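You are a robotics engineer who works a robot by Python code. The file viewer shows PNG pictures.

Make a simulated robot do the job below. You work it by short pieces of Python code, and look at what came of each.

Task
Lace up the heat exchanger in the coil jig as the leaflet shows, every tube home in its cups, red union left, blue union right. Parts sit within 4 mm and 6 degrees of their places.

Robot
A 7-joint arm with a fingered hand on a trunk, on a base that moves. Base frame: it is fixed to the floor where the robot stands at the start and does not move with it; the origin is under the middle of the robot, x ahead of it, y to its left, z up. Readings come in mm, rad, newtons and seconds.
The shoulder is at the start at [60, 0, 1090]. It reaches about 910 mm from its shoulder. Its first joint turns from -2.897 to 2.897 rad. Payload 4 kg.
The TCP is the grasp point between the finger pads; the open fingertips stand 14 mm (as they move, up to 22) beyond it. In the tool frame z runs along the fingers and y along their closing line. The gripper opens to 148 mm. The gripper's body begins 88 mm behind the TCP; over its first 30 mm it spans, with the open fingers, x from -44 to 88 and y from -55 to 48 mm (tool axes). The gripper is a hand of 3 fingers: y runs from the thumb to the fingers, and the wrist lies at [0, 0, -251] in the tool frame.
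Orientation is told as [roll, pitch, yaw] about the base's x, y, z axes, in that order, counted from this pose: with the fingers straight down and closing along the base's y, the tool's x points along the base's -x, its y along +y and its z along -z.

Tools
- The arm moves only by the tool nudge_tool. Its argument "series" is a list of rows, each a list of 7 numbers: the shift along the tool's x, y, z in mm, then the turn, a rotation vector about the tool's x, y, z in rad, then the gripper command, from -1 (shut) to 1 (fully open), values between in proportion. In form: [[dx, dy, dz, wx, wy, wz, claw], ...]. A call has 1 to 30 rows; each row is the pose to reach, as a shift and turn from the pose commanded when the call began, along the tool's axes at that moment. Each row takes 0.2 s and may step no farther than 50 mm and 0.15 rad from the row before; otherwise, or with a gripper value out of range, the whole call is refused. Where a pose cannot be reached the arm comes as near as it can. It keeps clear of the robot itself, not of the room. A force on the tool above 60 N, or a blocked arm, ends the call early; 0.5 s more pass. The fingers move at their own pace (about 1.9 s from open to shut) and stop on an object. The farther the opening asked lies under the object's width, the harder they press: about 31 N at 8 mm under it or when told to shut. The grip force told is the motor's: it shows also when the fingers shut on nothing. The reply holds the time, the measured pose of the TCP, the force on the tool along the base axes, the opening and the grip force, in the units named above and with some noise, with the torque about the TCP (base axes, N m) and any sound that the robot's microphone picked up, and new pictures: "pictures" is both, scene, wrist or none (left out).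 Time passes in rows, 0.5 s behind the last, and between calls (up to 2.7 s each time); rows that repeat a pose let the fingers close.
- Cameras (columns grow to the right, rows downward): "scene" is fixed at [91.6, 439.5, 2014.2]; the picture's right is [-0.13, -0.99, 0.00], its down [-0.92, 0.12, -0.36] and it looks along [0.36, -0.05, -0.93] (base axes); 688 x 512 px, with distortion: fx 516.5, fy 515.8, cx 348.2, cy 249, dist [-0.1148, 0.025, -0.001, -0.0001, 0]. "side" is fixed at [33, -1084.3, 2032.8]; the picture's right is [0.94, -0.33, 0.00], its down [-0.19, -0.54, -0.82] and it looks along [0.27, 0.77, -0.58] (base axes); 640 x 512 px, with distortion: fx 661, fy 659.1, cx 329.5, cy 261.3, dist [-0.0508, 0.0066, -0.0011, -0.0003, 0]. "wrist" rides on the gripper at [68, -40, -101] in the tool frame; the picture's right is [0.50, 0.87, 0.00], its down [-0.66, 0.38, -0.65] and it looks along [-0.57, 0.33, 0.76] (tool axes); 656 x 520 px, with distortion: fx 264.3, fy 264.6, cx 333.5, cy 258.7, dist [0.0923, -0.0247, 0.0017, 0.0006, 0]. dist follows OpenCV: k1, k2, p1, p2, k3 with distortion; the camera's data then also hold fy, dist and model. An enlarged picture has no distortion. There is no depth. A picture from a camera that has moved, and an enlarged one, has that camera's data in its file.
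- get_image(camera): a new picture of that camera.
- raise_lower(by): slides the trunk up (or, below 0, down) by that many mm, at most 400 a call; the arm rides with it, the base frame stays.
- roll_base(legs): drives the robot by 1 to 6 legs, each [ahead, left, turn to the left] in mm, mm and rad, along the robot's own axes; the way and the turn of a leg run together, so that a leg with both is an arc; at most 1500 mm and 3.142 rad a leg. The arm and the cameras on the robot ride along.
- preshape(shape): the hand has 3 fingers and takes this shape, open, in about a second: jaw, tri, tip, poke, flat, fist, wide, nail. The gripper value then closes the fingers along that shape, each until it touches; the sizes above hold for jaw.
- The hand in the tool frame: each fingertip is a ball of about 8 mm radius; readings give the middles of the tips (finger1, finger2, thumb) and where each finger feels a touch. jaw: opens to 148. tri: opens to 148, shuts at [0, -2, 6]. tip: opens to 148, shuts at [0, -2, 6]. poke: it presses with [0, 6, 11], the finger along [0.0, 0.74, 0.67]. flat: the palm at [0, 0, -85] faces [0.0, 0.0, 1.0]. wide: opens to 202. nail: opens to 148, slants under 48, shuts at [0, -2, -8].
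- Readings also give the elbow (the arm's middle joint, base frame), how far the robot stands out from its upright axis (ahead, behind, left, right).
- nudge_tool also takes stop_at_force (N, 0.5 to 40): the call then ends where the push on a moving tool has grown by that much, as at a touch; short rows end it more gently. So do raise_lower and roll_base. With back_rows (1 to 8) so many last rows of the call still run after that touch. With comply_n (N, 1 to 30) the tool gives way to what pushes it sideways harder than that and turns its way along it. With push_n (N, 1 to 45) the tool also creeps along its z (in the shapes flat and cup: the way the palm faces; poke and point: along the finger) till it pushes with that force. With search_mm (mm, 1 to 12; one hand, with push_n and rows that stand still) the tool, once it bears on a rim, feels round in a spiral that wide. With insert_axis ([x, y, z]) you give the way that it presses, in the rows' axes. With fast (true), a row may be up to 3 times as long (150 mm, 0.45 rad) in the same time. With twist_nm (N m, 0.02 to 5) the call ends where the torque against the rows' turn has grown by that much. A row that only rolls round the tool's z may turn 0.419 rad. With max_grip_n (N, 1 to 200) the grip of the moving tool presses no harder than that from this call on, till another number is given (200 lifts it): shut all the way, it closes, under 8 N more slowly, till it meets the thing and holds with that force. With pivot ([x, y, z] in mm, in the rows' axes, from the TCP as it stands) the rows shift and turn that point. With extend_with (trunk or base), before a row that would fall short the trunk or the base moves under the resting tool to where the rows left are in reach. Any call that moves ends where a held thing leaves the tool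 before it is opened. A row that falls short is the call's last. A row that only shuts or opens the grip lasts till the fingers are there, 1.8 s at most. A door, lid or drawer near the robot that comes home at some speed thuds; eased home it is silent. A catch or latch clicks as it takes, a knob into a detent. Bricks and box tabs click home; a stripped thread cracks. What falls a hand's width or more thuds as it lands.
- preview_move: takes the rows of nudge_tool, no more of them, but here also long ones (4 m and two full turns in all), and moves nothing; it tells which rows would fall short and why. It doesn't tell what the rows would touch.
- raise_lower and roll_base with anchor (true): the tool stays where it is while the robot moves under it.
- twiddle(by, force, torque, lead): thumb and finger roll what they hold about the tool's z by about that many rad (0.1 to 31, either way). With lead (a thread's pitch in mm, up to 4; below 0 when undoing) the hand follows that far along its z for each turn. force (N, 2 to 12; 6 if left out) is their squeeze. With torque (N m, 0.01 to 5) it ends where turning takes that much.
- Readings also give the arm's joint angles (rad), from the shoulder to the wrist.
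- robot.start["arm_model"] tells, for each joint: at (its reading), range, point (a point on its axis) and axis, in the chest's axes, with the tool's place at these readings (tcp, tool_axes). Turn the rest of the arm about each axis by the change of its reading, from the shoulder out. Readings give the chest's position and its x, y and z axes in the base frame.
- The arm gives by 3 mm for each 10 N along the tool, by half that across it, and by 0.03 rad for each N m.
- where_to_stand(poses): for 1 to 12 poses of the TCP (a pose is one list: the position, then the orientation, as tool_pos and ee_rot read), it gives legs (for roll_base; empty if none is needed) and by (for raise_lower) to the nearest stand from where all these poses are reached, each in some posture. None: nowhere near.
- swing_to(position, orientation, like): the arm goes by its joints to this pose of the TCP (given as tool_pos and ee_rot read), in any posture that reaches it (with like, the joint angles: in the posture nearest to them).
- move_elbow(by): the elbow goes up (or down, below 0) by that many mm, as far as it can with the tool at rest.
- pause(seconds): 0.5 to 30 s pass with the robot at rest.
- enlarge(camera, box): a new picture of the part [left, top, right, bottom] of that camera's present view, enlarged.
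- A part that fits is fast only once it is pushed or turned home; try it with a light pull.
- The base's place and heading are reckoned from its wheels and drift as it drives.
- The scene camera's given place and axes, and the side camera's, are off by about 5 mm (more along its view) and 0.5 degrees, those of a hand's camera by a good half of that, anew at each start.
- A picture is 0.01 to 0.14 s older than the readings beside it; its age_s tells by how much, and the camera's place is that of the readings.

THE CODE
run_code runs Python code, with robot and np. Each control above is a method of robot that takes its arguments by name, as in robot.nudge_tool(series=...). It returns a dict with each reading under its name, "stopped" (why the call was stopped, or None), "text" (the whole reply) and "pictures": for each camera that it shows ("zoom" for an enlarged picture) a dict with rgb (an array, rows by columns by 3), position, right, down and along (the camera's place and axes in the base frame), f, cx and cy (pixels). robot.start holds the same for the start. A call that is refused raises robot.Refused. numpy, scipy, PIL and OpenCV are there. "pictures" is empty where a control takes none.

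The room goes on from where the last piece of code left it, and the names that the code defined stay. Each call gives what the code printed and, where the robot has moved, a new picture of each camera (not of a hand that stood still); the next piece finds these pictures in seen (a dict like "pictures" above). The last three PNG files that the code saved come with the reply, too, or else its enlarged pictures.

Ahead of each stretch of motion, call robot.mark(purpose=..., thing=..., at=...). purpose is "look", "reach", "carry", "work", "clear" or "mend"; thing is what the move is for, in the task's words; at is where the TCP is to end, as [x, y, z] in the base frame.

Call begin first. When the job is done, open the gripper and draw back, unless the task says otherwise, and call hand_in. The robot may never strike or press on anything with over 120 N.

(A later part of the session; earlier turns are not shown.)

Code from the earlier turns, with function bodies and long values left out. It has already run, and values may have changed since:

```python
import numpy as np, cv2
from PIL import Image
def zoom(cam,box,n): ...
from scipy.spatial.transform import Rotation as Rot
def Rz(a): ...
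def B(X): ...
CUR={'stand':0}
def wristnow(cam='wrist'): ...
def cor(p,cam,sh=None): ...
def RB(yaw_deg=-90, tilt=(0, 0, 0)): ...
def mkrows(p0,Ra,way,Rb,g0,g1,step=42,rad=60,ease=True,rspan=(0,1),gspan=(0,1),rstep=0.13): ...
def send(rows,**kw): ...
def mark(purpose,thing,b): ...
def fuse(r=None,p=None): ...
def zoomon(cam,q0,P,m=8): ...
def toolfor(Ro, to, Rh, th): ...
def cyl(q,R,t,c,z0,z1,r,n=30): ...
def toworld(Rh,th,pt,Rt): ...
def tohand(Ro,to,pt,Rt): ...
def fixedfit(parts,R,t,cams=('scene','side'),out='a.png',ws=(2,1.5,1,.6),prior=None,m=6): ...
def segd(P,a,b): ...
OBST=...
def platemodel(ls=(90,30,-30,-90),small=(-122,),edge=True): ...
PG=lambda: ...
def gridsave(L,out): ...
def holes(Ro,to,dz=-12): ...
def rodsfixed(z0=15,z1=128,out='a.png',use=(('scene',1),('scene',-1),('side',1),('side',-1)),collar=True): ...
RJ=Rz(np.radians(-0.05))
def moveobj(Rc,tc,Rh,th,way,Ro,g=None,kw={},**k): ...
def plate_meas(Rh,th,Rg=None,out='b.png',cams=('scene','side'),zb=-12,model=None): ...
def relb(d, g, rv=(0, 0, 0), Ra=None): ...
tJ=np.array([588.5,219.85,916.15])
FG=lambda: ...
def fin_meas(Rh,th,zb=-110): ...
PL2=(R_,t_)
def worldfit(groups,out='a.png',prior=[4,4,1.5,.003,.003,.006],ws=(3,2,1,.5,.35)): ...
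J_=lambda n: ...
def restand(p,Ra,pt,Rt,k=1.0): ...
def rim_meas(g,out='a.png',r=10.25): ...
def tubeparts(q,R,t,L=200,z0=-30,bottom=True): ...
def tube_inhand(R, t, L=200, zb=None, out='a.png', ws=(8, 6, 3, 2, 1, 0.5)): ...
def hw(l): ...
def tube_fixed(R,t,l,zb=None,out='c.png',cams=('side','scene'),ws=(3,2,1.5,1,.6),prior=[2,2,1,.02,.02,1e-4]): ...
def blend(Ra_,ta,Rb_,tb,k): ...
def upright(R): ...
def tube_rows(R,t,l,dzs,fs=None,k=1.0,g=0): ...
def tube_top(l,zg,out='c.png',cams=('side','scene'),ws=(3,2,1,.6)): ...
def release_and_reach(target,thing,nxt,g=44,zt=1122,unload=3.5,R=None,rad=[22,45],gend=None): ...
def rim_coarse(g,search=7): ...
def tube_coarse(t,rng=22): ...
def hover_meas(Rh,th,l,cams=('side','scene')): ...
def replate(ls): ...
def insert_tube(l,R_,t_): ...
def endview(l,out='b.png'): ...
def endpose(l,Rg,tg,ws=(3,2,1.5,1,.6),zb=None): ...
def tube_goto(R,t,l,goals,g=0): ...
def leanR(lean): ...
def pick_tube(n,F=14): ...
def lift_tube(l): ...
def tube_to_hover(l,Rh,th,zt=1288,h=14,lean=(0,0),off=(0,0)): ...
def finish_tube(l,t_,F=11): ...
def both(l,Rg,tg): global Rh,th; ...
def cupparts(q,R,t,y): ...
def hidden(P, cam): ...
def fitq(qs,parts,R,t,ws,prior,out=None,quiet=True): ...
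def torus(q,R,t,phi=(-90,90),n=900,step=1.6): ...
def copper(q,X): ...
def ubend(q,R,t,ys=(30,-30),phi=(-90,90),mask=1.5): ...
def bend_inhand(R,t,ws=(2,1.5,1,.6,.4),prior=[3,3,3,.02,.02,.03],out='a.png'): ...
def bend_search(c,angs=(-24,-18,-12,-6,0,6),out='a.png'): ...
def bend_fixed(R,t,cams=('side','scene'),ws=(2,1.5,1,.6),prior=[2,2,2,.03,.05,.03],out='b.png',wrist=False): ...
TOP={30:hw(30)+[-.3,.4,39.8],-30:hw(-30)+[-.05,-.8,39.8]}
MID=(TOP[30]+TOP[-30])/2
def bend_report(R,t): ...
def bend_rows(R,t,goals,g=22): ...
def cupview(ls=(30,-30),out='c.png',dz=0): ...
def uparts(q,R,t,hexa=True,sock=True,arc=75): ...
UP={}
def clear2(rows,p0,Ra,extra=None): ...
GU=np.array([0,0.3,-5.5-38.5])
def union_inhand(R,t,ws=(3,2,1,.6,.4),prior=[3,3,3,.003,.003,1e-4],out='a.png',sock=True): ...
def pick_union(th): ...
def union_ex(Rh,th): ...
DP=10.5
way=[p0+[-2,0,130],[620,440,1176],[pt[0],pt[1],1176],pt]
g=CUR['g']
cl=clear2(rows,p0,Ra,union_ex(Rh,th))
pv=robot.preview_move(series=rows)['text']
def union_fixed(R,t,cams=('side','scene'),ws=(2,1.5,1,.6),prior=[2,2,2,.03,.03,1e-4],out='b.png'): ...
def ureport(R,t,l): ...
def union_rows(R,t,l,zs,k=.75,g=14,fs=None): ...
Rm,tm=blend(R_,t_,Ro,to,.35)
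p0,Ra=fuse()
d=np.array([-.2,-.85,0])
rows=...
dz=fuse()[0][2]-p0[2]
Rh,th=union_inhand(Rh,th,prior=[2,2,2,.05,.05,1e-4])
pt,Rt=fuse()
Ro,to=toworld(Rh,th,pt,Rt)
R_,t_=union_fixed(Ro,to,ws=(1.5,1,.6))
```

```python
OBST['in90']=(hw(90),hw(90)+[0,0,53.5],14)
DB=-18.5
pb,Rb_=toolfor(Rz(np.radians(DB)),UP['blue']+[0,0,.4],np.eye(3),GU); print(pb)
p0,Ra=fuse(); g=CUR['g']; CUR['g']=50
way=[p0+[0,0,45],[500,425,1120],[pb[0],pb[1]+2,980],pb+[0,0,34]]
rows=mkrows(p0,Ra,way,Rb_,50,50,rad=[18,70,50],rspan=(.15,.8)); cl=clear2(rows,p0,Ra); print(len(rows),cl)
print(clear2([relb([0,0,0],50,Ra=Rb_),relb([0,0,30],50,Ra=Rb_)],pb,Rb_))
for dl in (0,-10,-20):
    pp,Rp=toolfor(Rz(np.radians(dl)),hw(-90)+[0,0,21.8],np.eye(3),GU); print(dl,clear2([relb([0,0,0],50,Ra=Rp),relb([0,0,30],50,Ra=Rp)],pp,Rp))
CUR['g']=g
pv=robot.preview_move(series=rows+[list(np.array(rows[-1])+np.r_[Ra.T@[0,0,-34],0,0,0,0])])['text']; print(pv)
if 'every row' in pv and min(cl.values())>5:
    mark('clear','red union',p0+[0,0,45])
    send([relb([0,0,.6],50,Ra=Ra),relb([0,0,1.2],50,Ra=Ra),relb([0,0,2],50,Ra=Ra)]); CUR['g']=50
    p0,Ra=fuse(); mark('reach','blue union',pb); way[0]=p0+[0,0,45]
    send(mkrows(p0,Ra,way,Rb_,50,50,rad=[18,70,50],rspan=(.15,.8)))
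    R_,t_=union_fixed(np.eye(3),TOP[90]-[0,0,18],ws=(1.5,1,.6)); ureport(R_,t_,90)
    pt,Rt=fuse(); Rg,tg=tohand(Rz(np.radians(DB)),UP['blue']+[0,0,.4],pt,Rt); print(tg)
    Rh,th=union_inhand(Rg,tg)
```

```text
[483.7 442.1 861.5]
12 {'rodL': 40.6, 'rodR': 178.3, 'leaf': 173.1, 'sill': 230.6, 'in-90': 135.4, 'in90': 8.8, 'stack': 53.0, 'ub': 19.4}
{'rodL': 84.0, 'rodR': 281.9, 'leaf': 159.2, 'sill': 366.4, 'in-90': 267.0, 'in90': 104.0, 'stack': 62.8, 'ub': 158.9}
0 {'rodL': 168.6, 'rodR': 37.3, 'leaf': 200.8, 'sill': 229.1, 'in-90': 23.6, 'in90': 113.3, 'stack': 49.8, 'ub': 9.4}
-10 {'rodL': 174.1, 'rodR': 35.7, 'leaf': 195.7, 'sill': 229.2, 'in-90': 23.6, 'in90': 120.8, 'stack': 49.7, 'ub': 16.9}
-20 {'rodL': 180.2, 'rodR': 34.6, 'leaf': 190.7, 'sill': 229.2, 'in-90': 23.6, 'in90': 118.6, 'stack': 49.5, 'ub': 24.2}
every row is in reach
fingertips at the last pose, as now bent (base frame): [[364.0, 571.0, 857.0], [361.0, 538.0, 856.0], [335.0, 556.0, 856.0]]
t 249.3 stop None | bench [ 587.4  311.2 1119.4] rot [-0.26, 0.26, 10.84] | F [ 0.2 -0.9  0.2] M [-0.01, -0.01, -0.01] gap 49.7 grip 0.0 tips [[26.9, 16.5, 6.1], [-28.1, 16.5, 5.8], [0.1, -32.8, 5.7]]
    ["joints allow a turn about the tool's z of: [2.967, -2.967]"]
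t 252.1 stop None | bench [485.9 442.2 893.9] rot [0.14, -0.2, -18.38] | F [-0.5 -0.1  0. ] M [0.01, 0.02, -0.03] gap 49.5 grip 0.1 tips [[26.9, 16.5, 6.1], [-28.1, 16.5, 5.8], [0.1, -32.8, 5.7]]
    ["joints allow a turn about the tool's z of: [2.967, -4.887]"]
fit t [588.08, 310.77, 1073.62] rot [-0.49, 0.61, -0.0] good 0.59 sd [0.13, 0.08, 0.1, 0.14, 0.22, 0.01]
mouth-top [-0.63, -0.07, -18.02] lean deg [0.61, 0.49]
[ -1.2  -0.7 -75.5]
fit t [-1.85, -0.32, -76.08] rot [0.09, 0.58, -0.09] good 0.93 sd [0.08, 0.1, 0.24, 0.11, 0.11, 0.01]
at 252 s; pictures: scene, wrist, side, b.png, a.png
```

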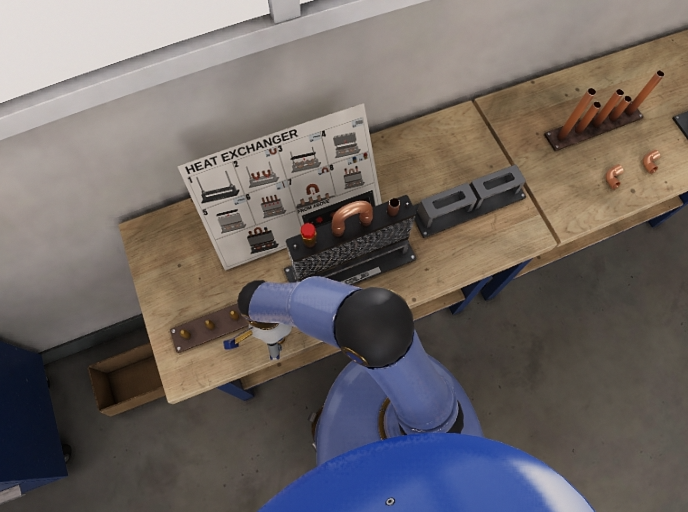

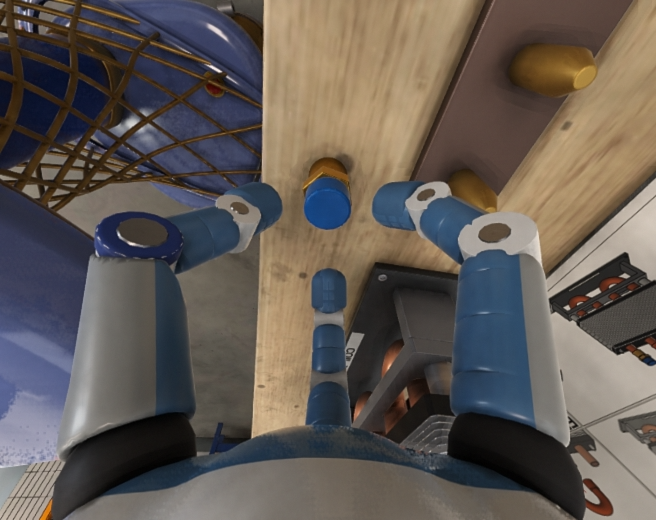

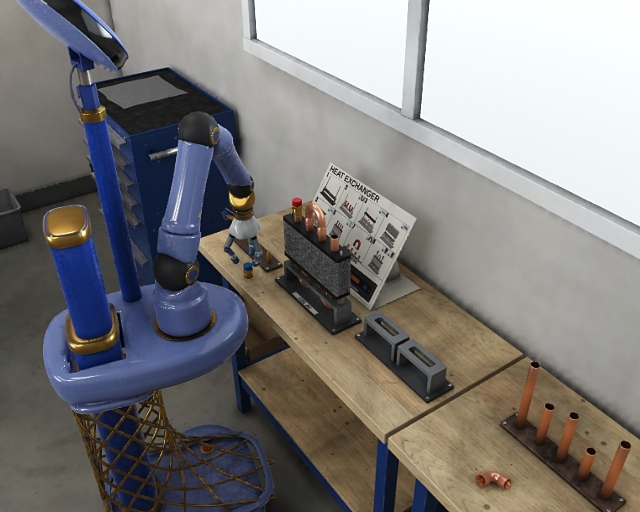

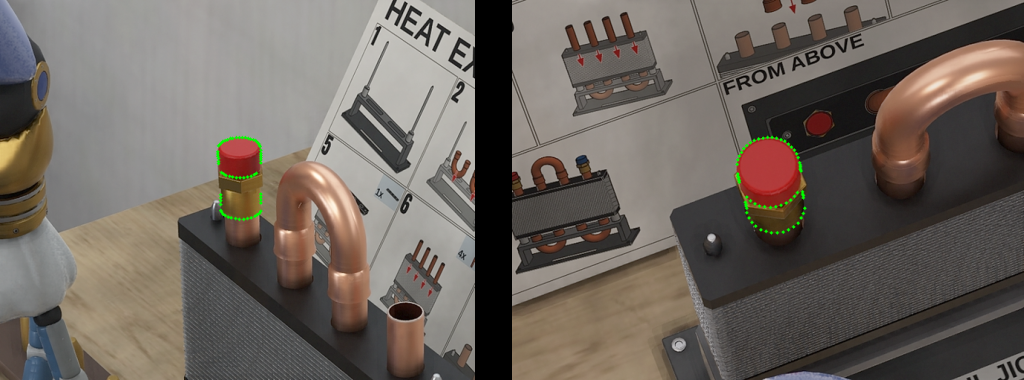

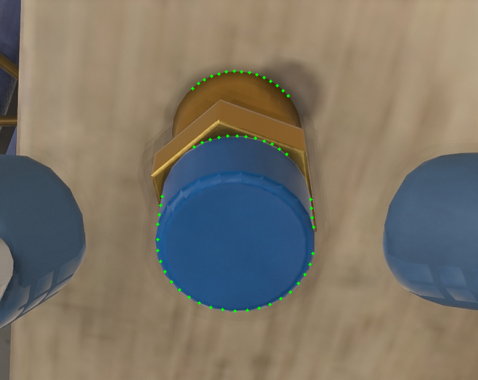

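```python
Rh,th=pick_union(th)
```

```text
[ -1.8  -0.6 -32.1]
t 253.5 stop None | bench [482.  441.8 862.4] rot [0.08, -0.25, -18.49] | F [ 0.6  0.2 -0.3] M [0.03, -0.02, 0.0] gap 43.5 grip 0.0 tips [[26.1, 15.1, 5.9], [-26.5, 15.1, 6.4], [0.4, -31.3, 6.8]]
    ["joints allow a turn about the tool's z of: [3.142, -4.887]"]
fit t [0.15, 1.26, -45.27] rot [0.17, 0.56, 0.0] good 0.93 sd [0.09, 0.1, 0.19, 0.11, 0.12, 0.01]
rest [ 0.2  1.  -1.3]
t 254.7 stop None | bench [483.6 442.6 862.1] rot [0.08, -0.25, -18.49] | F [-0.7 -0.1 -1.2] M [0.02, 0.0, -0.03] gap 24.9 grip 9.0 tips [[17.7, 10.0, 5.4], [-15.1, 9.1, 4.2], [0.0, -19.5, 5.9]]
    ['mean force: [0.07, -0.09, -0.04]', 'touch: [[12.0, 6.7, 4.9], [-12.0, 5.8, 4.6], [-0.1, -12.9, 4.6]]', "joints allow a turn about the tool's z of: [3.142, -4.887]"]
fit t [-0.28, -1.09, -42.59] rot [-0.07, 0.88, -0.0] good 0.85 sd [0.11, 0.12, 0.23, 0.16, 0.17, 0.01]
at 255 s; pictures: scene, wrist, side, a.png
```

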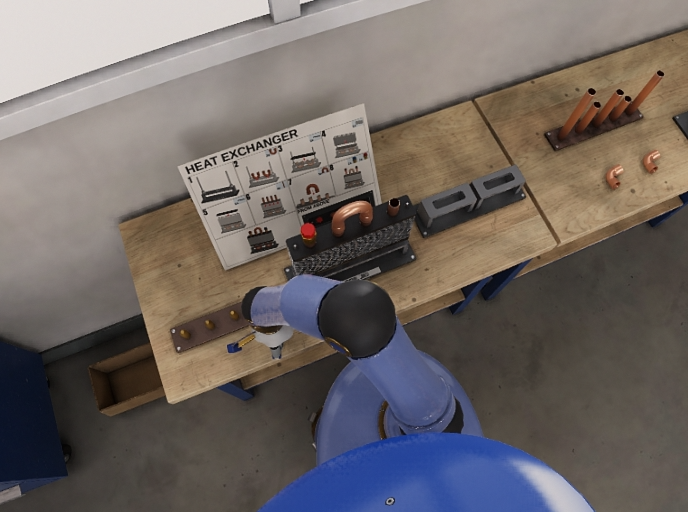

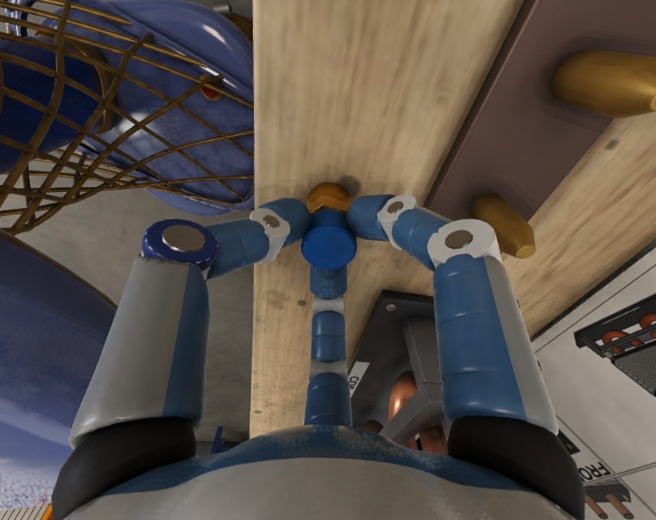

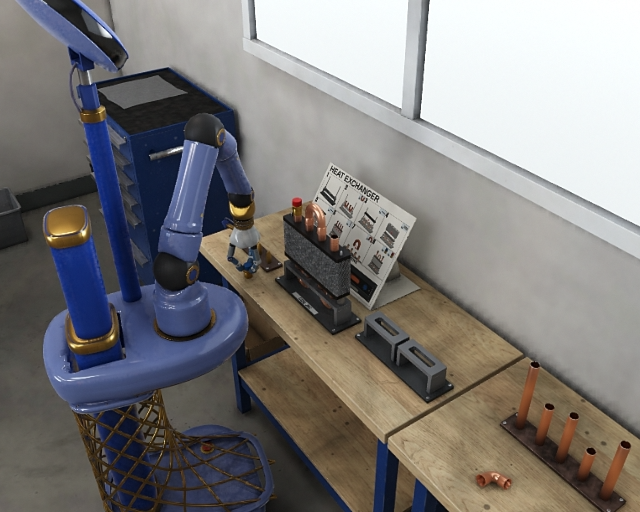

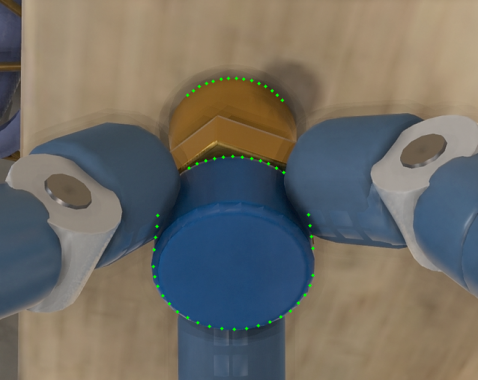

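```python
p0,Ra=fuse(); DP=-10.5
pt,Rt=toolfor(Rz(np.radians(DP)),TOP[-90]+[0,0,13],Rh,th); print(pt)
way=[p0+[0,0,150],[505,200,1176],[pt[0],pt[1],1176],pt]
rows=mkrows(p0,Ra,way,Rt,14,14,rad=[80,60,24],step=40,rspan=(.1,.8)); g=CUR['g']; CUR['g']=0; CUR['gh']=25; cl=clear2(rows,p0,Ra,union_ex(Rh,th)); print(len(rows),cl)
way=[p0+[0,0,150],[495,165,1176],[pt[0],pt[1],1176],pt]
rows=mkrows(p0,Ra,way,Rt,14,14,rad=[80,50,24],step=40,rspan=(.1,.8)); cl=clear2(rows,p0,Ra,union_ex(Rh,th)); CUR['g']=g; print(len(rows),cl)
pv=robot.preview_move(series=rows)['text']; print(pv)
if 'every row' in pv and min(cl.values())>8 and cl['ub']>20 and cl['stack']>20:
    mark('carry','blue union',pt-[0,0,31]); send(rows)
    Rh,th=union_inhand(Rh,th,prior=[2,2,2,.05,.05,1e-4]); pt,Rt=fuse(); Ro,to=toworld(Rh,th,pt,Rt); ureport(Ro,to,-90)
    R_,t_=union_fixed(Ro,to); ureport(R_,t_,-90)
```

```text
[ 588.4  130.7 1147.3]
16 {'rodL': 63.4, 'rodR': 44.3, 'leaf': 167.1, 'sill': 231.9, 'in-90': 10.8, 'in90': 44.5, 'stack': 52.2, 'ub': 28.8}
17 {'rodL': 64.8, 'rodR': 44.3, 'leaf': 167.0, 'sill': 231.9, 'in-90': 10.8, 'in90': 46.3, 'stack': 51.4, 'ub': 31.0}
every row is in reach
fingertips at the last pose, as now bent (base frame): [[543.0, 298.0, 1143.0], [544.0, 265.0, 1143.0], [515.0, 279.0, 1143.0]]
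t 258.7 stop None | bench [ 587.3  130.1 1148.6] rot [-0.08, -0.91, -10.59] | F [-0.4  0.3 -1.3] M [-0.0, -0.01, 0.03] gap 25.0 grip 12.9 tips [[16.8, 9.0, 4.9], [-15.1, 9.1, 4.2], [-0.2, -18.3, 4.5]]
    ['touch: [[13.4, 5.2, 4.7], [-10.6, 6.4, 4.6], [1.1, -12.8, 4.7]]', "joints allow a turn about the tool's z of: [3.142, -2.793]"]
fit t [-1.46, 1.79, -41.59] rot [3.25, 2.26, 0.0] good 0.62 sd [0.23, 0.21, 0.22, 0.29, 0.34, 0.01]
mouth-top [-1.08, 3.56, 14.46] lean deg [0.73, -3.54]
fit t [585.27, 133.12, 1105.83] rot [4.53, 3.89, -10.66] good 0.3 sd [0.1, 0.1, 0.11, 0.18, 0.19, 0.01]
mouth-top [-3.29, 3.48, 14.09] lean deg [3.45, -4.85]
at 259 s; pictures: scene, wrist, side, a.png, b.png
```

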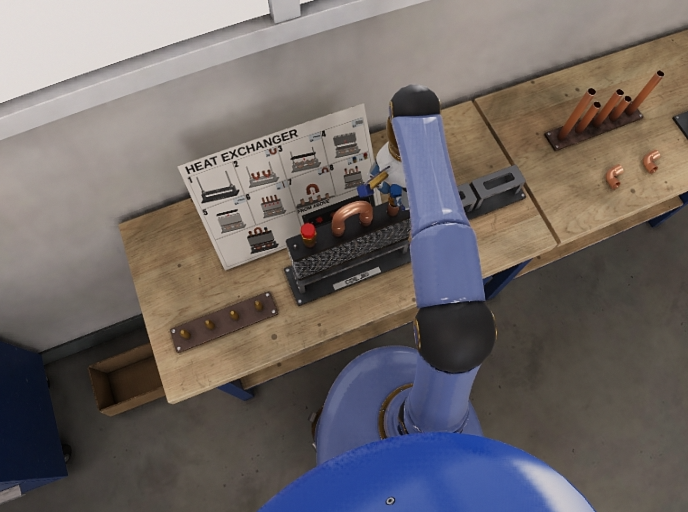

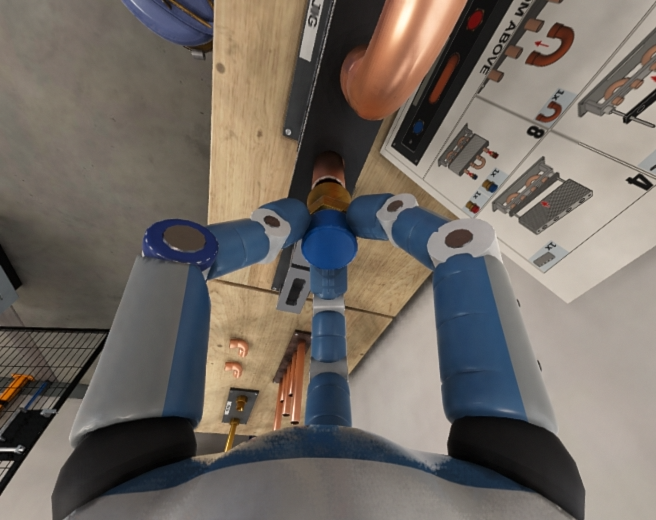

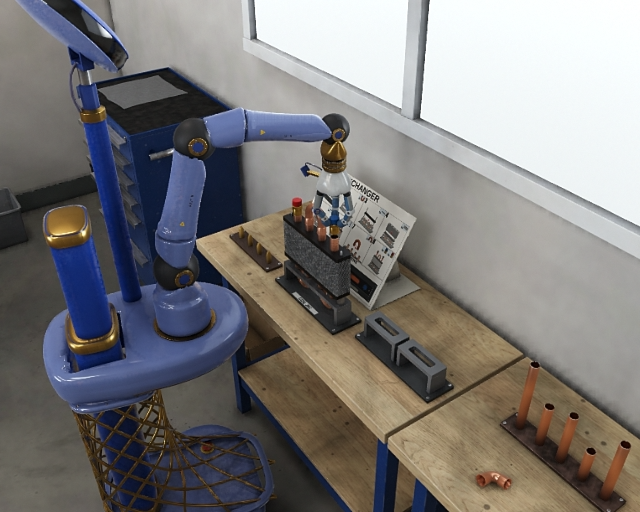

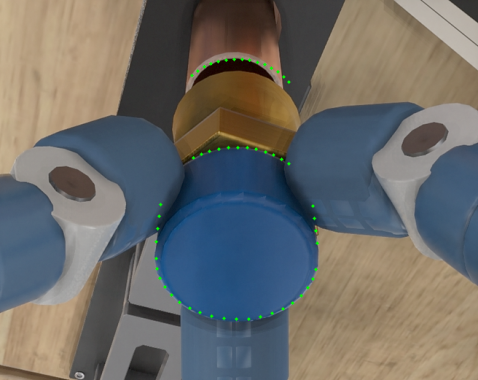

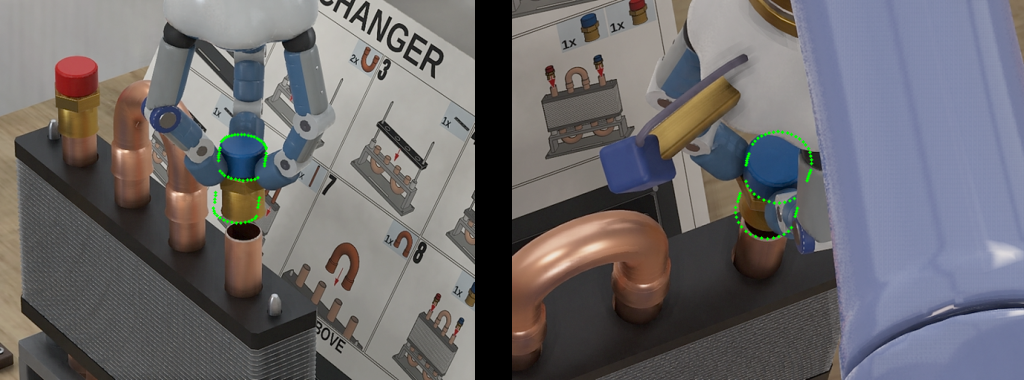

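```python
Rh,th=union_inhand(Rot.from_rotvec(np.radians([-.07,.88,0])).as_matrix(),np.array([-.28,-1.0,-42.5]),ws=(1.2,.8,.6,.4),prior=[1,1,1,.02,.02,1e-4]); pt,Rt=fuse(); Ro,to=toworld(Rh,th,pt,Rt); ureport(Ro,to,-90)
R_,t_=union_fixed(Ro,to,ws=(1.2,.8,.6),prior=[1,1,1,.01,.01,1e-4]); ureport(R_,t_,-90); cupview((-90,),dz=8)
```

```text
fit t [-0.05, -0.96, -42.03] rot [-0.57, 0.31, -0.0] good 0.83 sd [0.11, 0.11, 0.21, 0.16, 0.17, 0.01]
mouth-top [-0.19, 0.6, 14.03] lean deg [-0.48, 0.57]
fit t [589.42, 130.5, 1105.59] rot [0.19, -1.27, -10.66] good 0.38 sd [0.1, 0.1, 0.11, 0.18, 0.18, 0.01]
mouth-top [0.86, 0.86, 13.86] lean deg [-1.28, -0.07]
at 259 s; pictures: a.png, b.png, c.png
```

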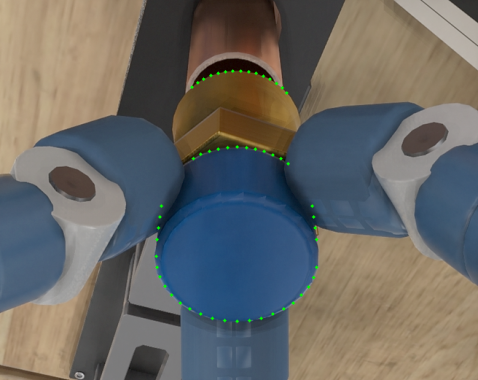

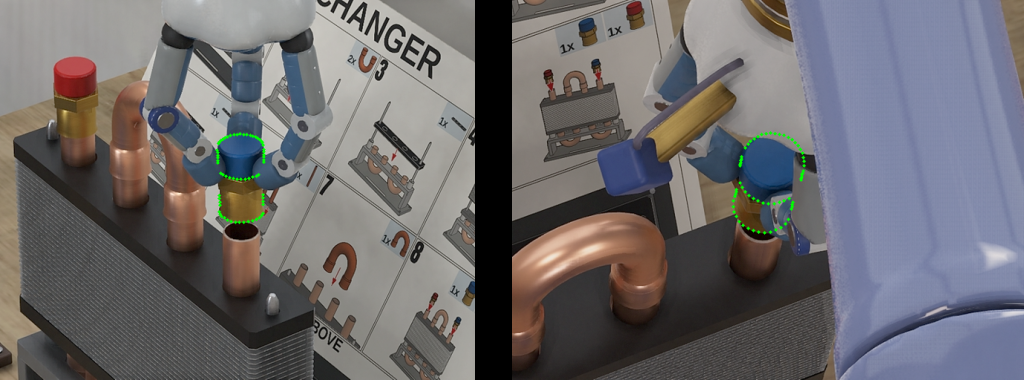

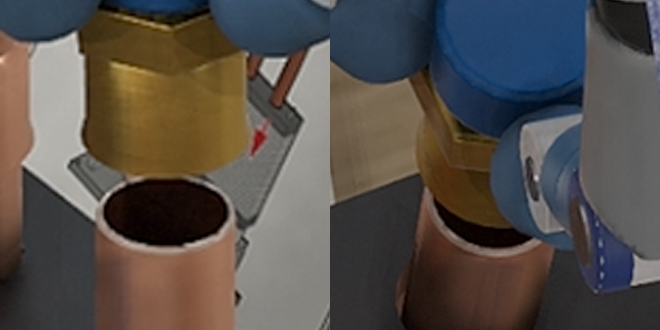

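```python
Rm,tm=blend(R_,t_,Ro,to,.45)
send(union_rows(Rm,tm,-90,[10,6,3.5,2.6],k=.5),stop_at_force=3)
Rh,th=union_inhand(Rh,th,ws=(1.2,.8,.6,.4),prior=[1,1,1,.02,.02,1e-4]); pt,Rt=fuse(); Ro,to=toworld(Rh,th,pt,Rt); ureport(Ro,to,-90)
R_,t_=union_fixed(Ro,to,ws=(1.2,.8,.6),prior=[1,1,1,.01,.01,1e-4]); ureport(R_,t_,-90); cupview((-90,))
```

```text
shift [ 0.1 -0.4 -0. ] turn [ 0.2  0.7 -0. ]
t 260.2 stop None | bench [ 588.4  132.1 1136.8] rot [0.12, 0.1, -10.7] | F [-0.1 -0.1 -0.9] M [0.02, 0.03, 0.03] gap 25.0 grip 12.9 tips [[16.8, 9.0, 4.9], [-15.1, 9.1, 4.2], [-0.2, -18.3, 4.5]]
    ['touch: [[12.7, 6.5, 4.7], [-10.7, 6.4, 5.0], [0.5, -12.9, 5.0]]', "joints allow a turn about the tool's z of: [3.142, -2.967]"]
fit t [-0.0, -1.05, -42.1] rot [-0.64, 0.25, -0.0] good 0.87 sd [0.12, 0.11, 0.22, 0.15, 0.17, 0.01]
mouth-top [-0.79, 0.06, 3.01] lean deg [0.34, 0.29]
fit t [589.17, 129.4, 1093.88] rot [0.17, -0.4, -10.75] good 0.27 sd [0.09, 0.09, 0.12, 0.17, 0.19, 0.01]
mouth-top [0.61, -0.24, 2.15] lean deg [-0.41, -0.14]
at 260 s; pictures: scene, wrist, side, a.png, b.png, c.png
```

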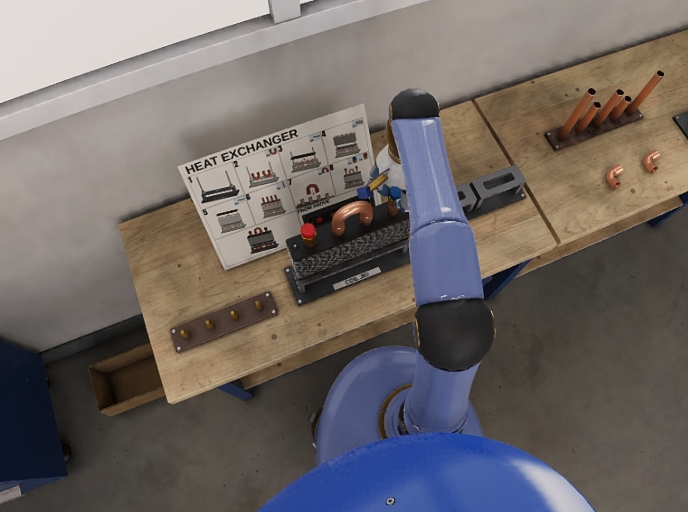

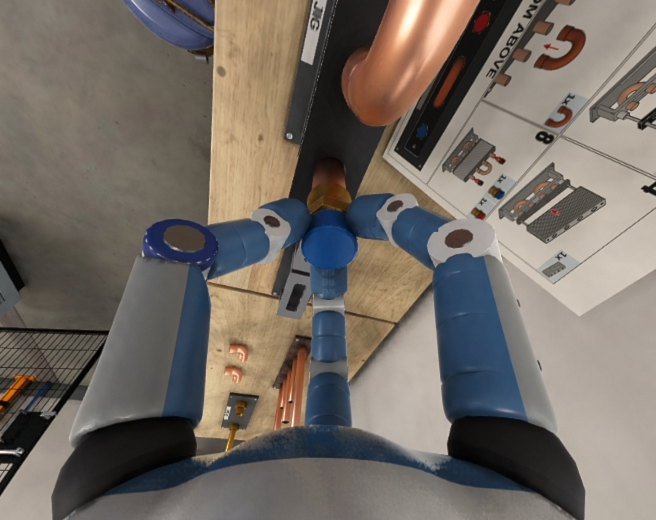

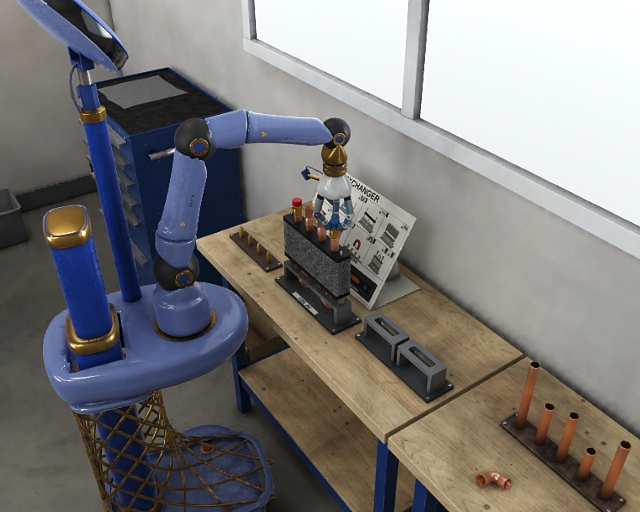

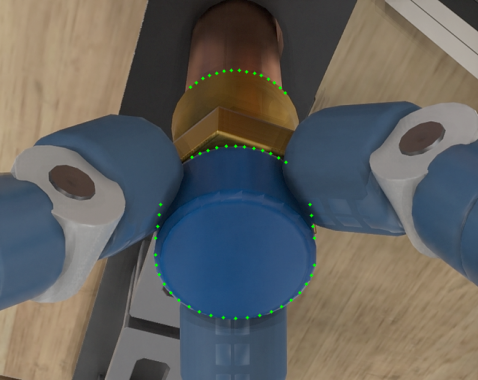

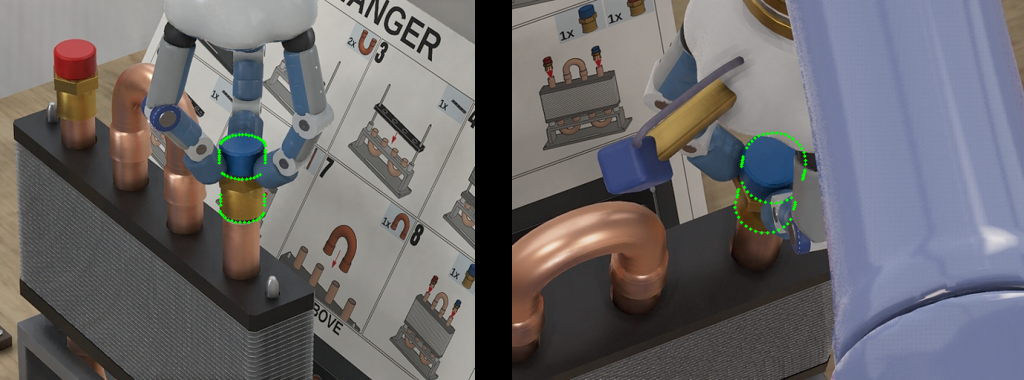

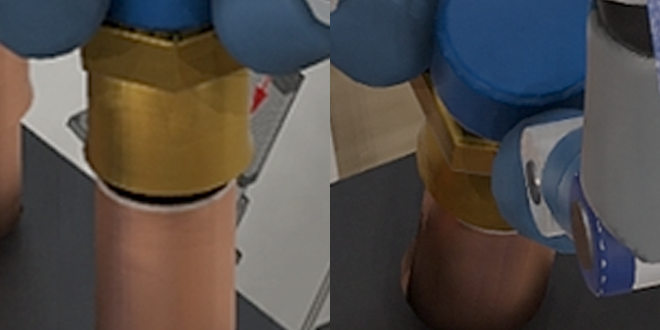

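```python
p0,Ra=fuse()
rows=[relb([0,0,-z],14,Ra=Ra) for z in (1.3,3,5,7.5,10.5,14,17,19.5,21.5,23.5,25)]
r=send(rows,stop_at_force=4)
dz=fuse()[0][2]-p0[2]; print(dz)
Rh,th=union_inhand(Rh,th,ws=(1.2,.8,.6,.4),prior=[1,1,1,.02,.02,1e-4]); pt,Rt=fuse(); Ro,to=toworld(Rh,th,pt,Rt); ureport(Ro,to,-90)
R_,t_=union_fixed(Ro,to,ws=(1.2,.8,.6),prior=[1,1,1,.01,.01,1e-4]); ureport(R_,t_,-90); cupview((-90,),dz=-5)
```

```text
t 263.1 stop stopped in row 11: the force on the tool changed by as much as was asked; the commanded pose now lies on the row's line, as far along as the tool got | bench [ 589.1  129.9 1115.5] rot [0.12, 0.1, -10.7] | F [0.3 0.6 1. ] M [-0.01, 0.01, 0.01] gap 25.4 grip 12.8 tips [[16.8, 9.0, 4.9], [-15.1, 9.1, 4.2], [-0.2, -18.3, 4.5]]
    ['touch: [[12.9, 6.2, 5.4], [-11.5, 5.7, 5.3], [1.2, -13.4, 5.5]]', "joints allow a turn about the tool's z of: [3.142, -2.967]", "stopped in row 11: the force on the tool changed by as much as was asked; the commanded pose now lies on the row's line, as far along as the tool got"]
-21.288601927806667
fit t [-0.12, -0.69, -41.73] rot [0.13, 0.28, -0.0] good 0.85 sd [0.11, 0.12, 0.22, 0.17, 0.17, 0.01]
mouth-top [-0.1, -0.28, -17.91] lean deg [0.25, -0.42]
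fit t [589.41, 129.96, 1073.69] rot [1.17, -1.03, -10.66] good 0.36 sd [0.11, 0.09, 0.11, 0.19, 0.22, 0.01]
mouth-top [0.85, 0.32, -18.05] lean deg [-1.13, -1.07]
at 263 s; pictures: scene, wrist, side, a.png, b.png, c.png
```

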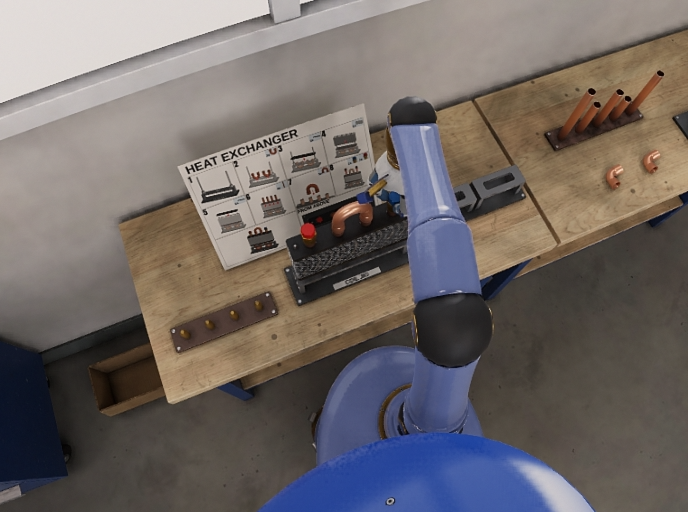

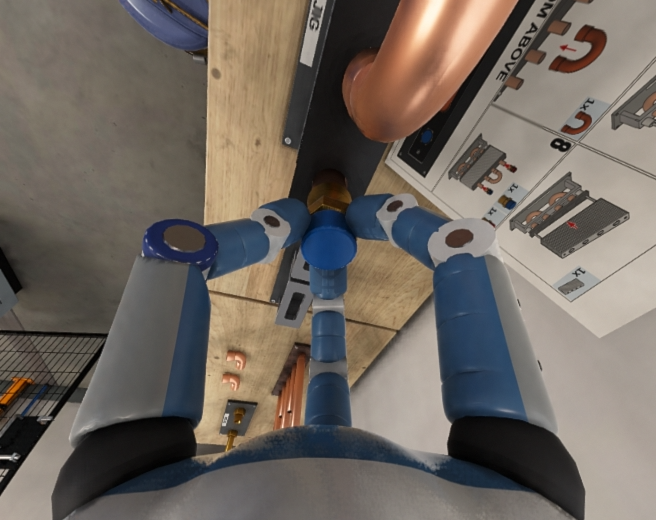

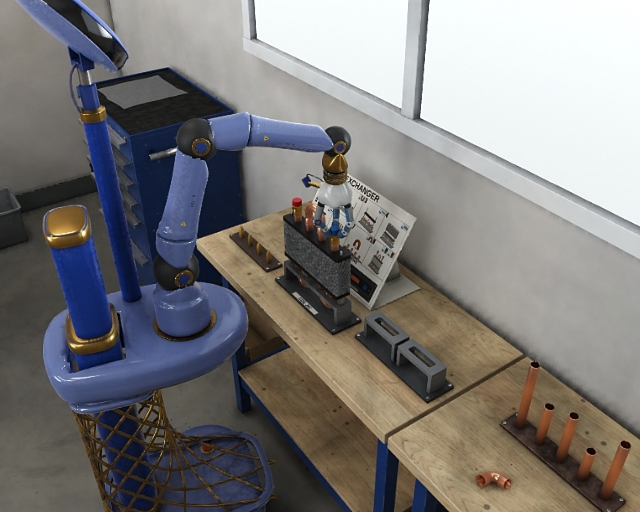

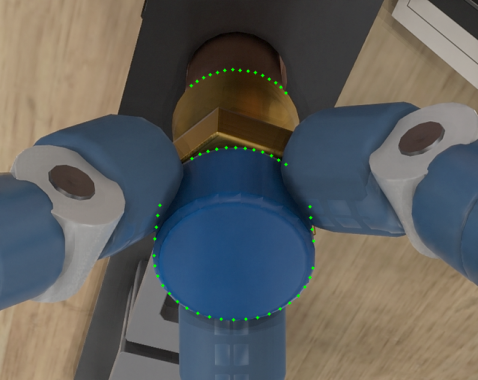

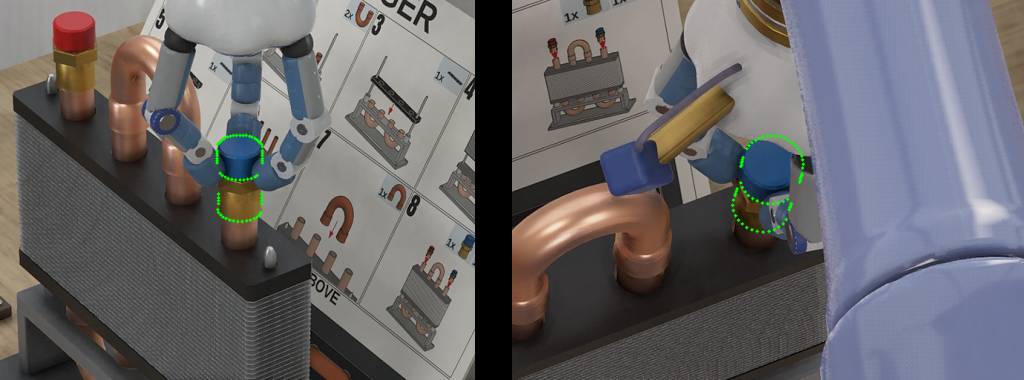

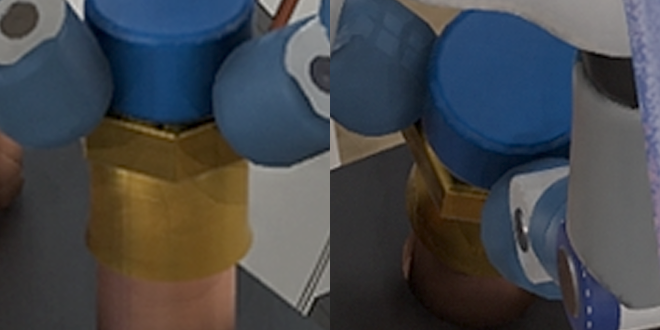

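```python
OBST['in-90']=(hw(-90),hw(-90)+[0,0,53.5],14)
p0,Ra=fuse(); g=CUR['g']; CUR['g']=50; pe=np.array([485,50,1285.])
rows=mkrows(p0,Ra,[p0+[0,0,75],pe],RB(-100.5),50,148,rad=[35],gspan=(.33,1)); cl=clear2(rows,p0,Ra); CUR['g']=g; print(len(rows),cl)
pv=robot.preview_move(series=rows)['text']; print(pv)
if 'every row' in pv and min(cl.values())>5:
    mark('clear','blue union',pe)
    send([relb([0,0,.6],50,Ra=Ra),relb([0,0,1.2],50,Ra=Ra),relb([0,0,2],50,Ra=Ra)]); CUR['g']=50
    p0,Ra=fuse()
    send(mkrows(p0,Ra,[p0+[0,0,75],pe],RB(-100.5),50,148,rad=[35],gspan=(.33,1))); CUR['g']=148
    for l in (90,-90):
        R_,t_=union_fixed(np.eye(3),TOP[l]-[0,0,18],ws=(1.5,1,.6),out=None); ureport(R_,t_,l)
    R_,t_=bend_fixed(RJ,MID+[0,0,-18.8],ws=(2,1.5,1,.6),prior=[1,1,2,.02,.03,.01],out=None); bend_report(R_,t_)
    zoom('side',[255,185,385,340],'a.png'); zoom('scene',[270,180,435,310],'b.png')
```

```text
8 {'rodL': 175.7, 'rodR': 38.3, 'leaf': 197.2, 'sill': 229.5, 'in-90': 9.3, 'in90': 122.5, 'stack': 52.8, 'ub': 18.0}
every row is in reach
fingertips at the last pose, as now bent (base frame): [[463.0, 194.0, 1279.0], [465.0, 161.0, 1279.0], [437.0, 175.0, 1279.0]]
t 265.1 stop None | bench [ 588.5  131.  1116.3] rot [0.12, 0.1, -10.7] | F [-0.4 -1.  -0.2] M [0.03, -0.01, 0.01] gap 50.4 grip 0.1 tips [[27.9, 15.8, 6.0], [-28.1, 16.7, 4.7], [-1.2, -32.0, 5.8]]
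    ["joints allow a turn about the tool's z of: [3.142, -2.967]"]
t 267.1 stop None | bench [ 487.    48.9 1285. ] rot [-0.28, 0.08, -10.64] | F [-0.4 -0.5  0.6] M [-0.01, 0.01, 0.03] gap 111.0 grip 0.0 tips [[57.9, 33.8, 6.1], [-58.4, 34.7, 6.4], [0.9, -68.1, 6.2]]
    ["joints allow a turn about the tool's z of: [3.316, -2.618]"]
fit t [588.52, 310.64, 1073.5] rot [-0.67, 0.02, -0.0] good 0.52 sd [0.12, 0.08, 0.11, 0.14, 0.21, 0.01]
mouth-top [-0.19, -0.19, -18.14] lean deg [0.02, 0.67]
fit t [588.86, 129.9, 1073.5] rot [0.46, 0.09, -0.0] good 0.6 sd [0.09, 0.09, 0.09, 0.16, 0.16, 0.01]
mouth-top [0.3, 0.26, -18.23] lean deg [0.09, -0.46]
fit t [588.88, 220.23, 1072.77] rot [0.35, 0.29, 0.16] good 0.58 sd [0.07, 0.06, 0.12, 0.18, 0.1, 0.09]
origin-MID [-0.02, 0.14, -18.92] rot [0.35, 0.29, 0.21] cupL [-0.0, -0.46, -18.72] cupR [-0.04, 0.74, -19.12]
at 268 s; pictures: scene, wrist, side, a.png, b.png
```

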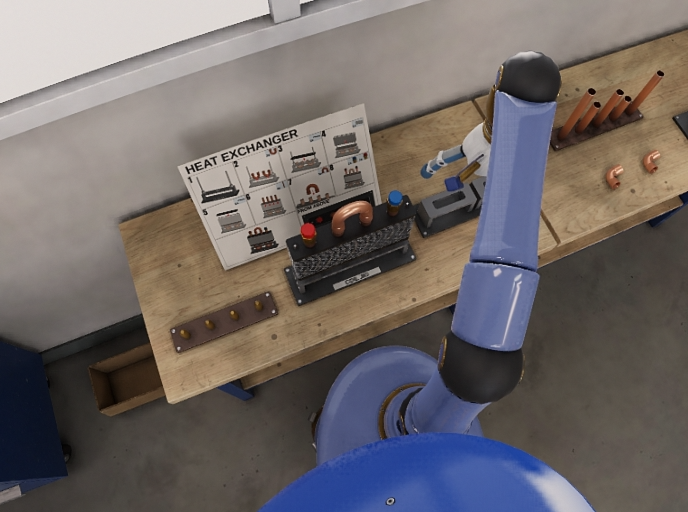

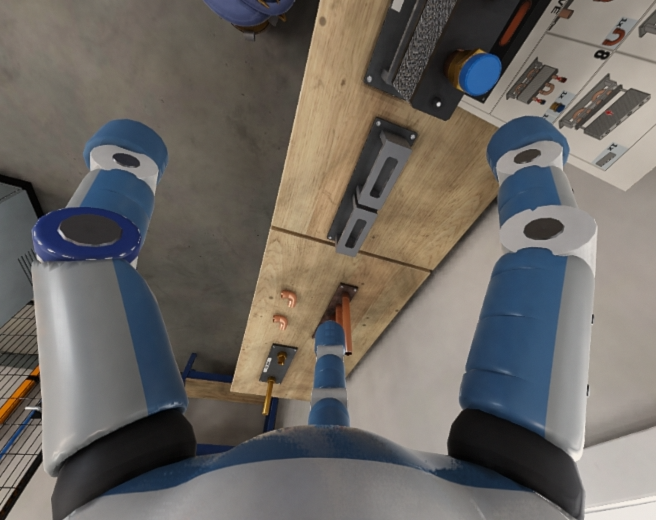

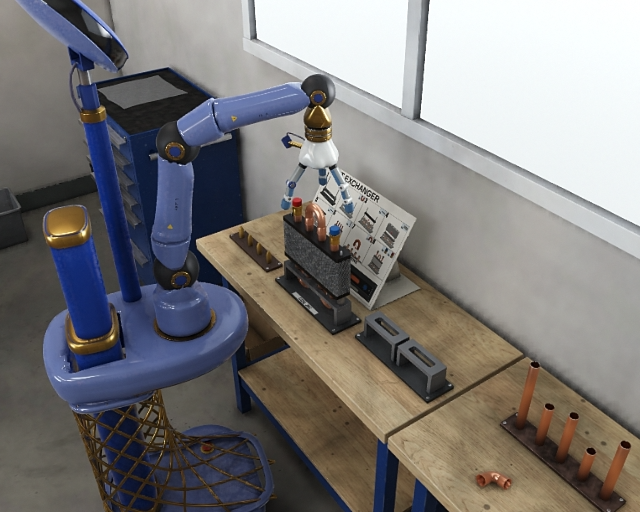

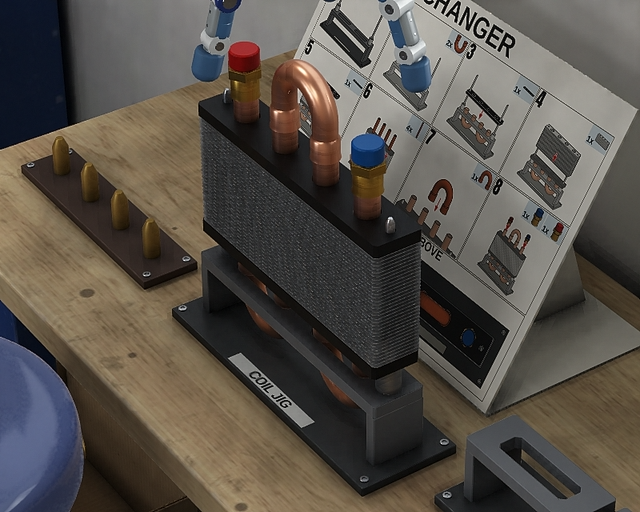

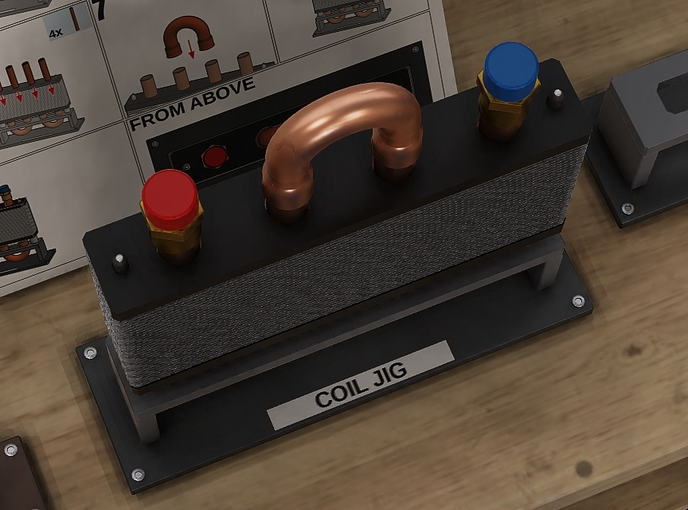

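```python
z=robot.enlarge(camera='side',box=[275,245,365,325])['pictures']['zoom']; Image.fromarray((255*(z['rgb']/255.)**.6).astype(np.uint8)).save('a.png')
R_,t_=fixedfit(platemodel(small=()),RJ,tJ+[0,0,135.6],out='b.png',prior=[3,3,3,.01,.003,.01]); print(t_-tJ, PL2[1]-tJ)
```

```text
fit t [588.88, 220.24, 1052.0] rot [0.02, 0.0, -0.05] good 0.42 sd [0.09, 0.07, 0.13, 0.1, 0.17, 0.07]
[  0.4   0.4 135.8] [  0.6   0.1 135.7]
at 268 s; pictures: a.png, b.png
```

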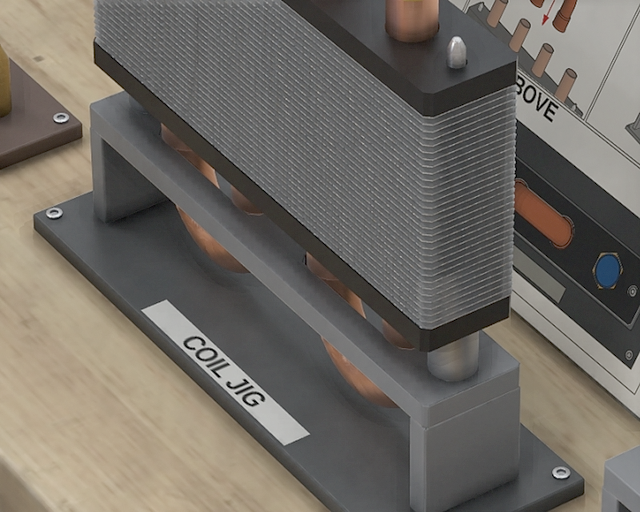

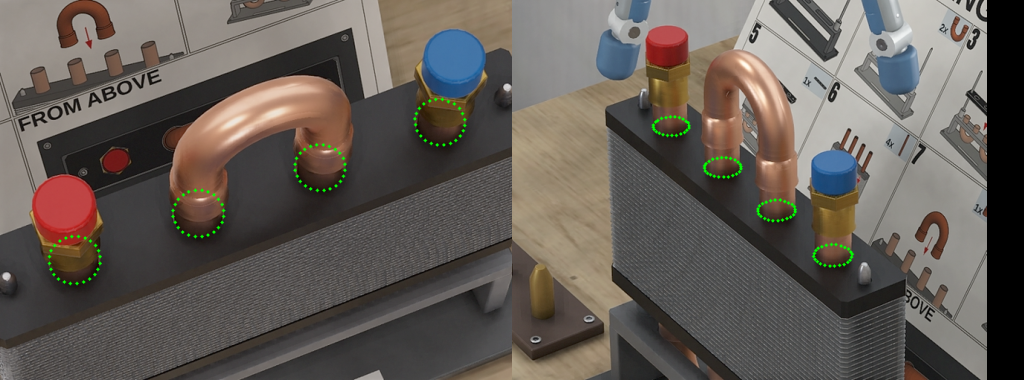

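Request:
hand_in()

```text
Handed in.
```

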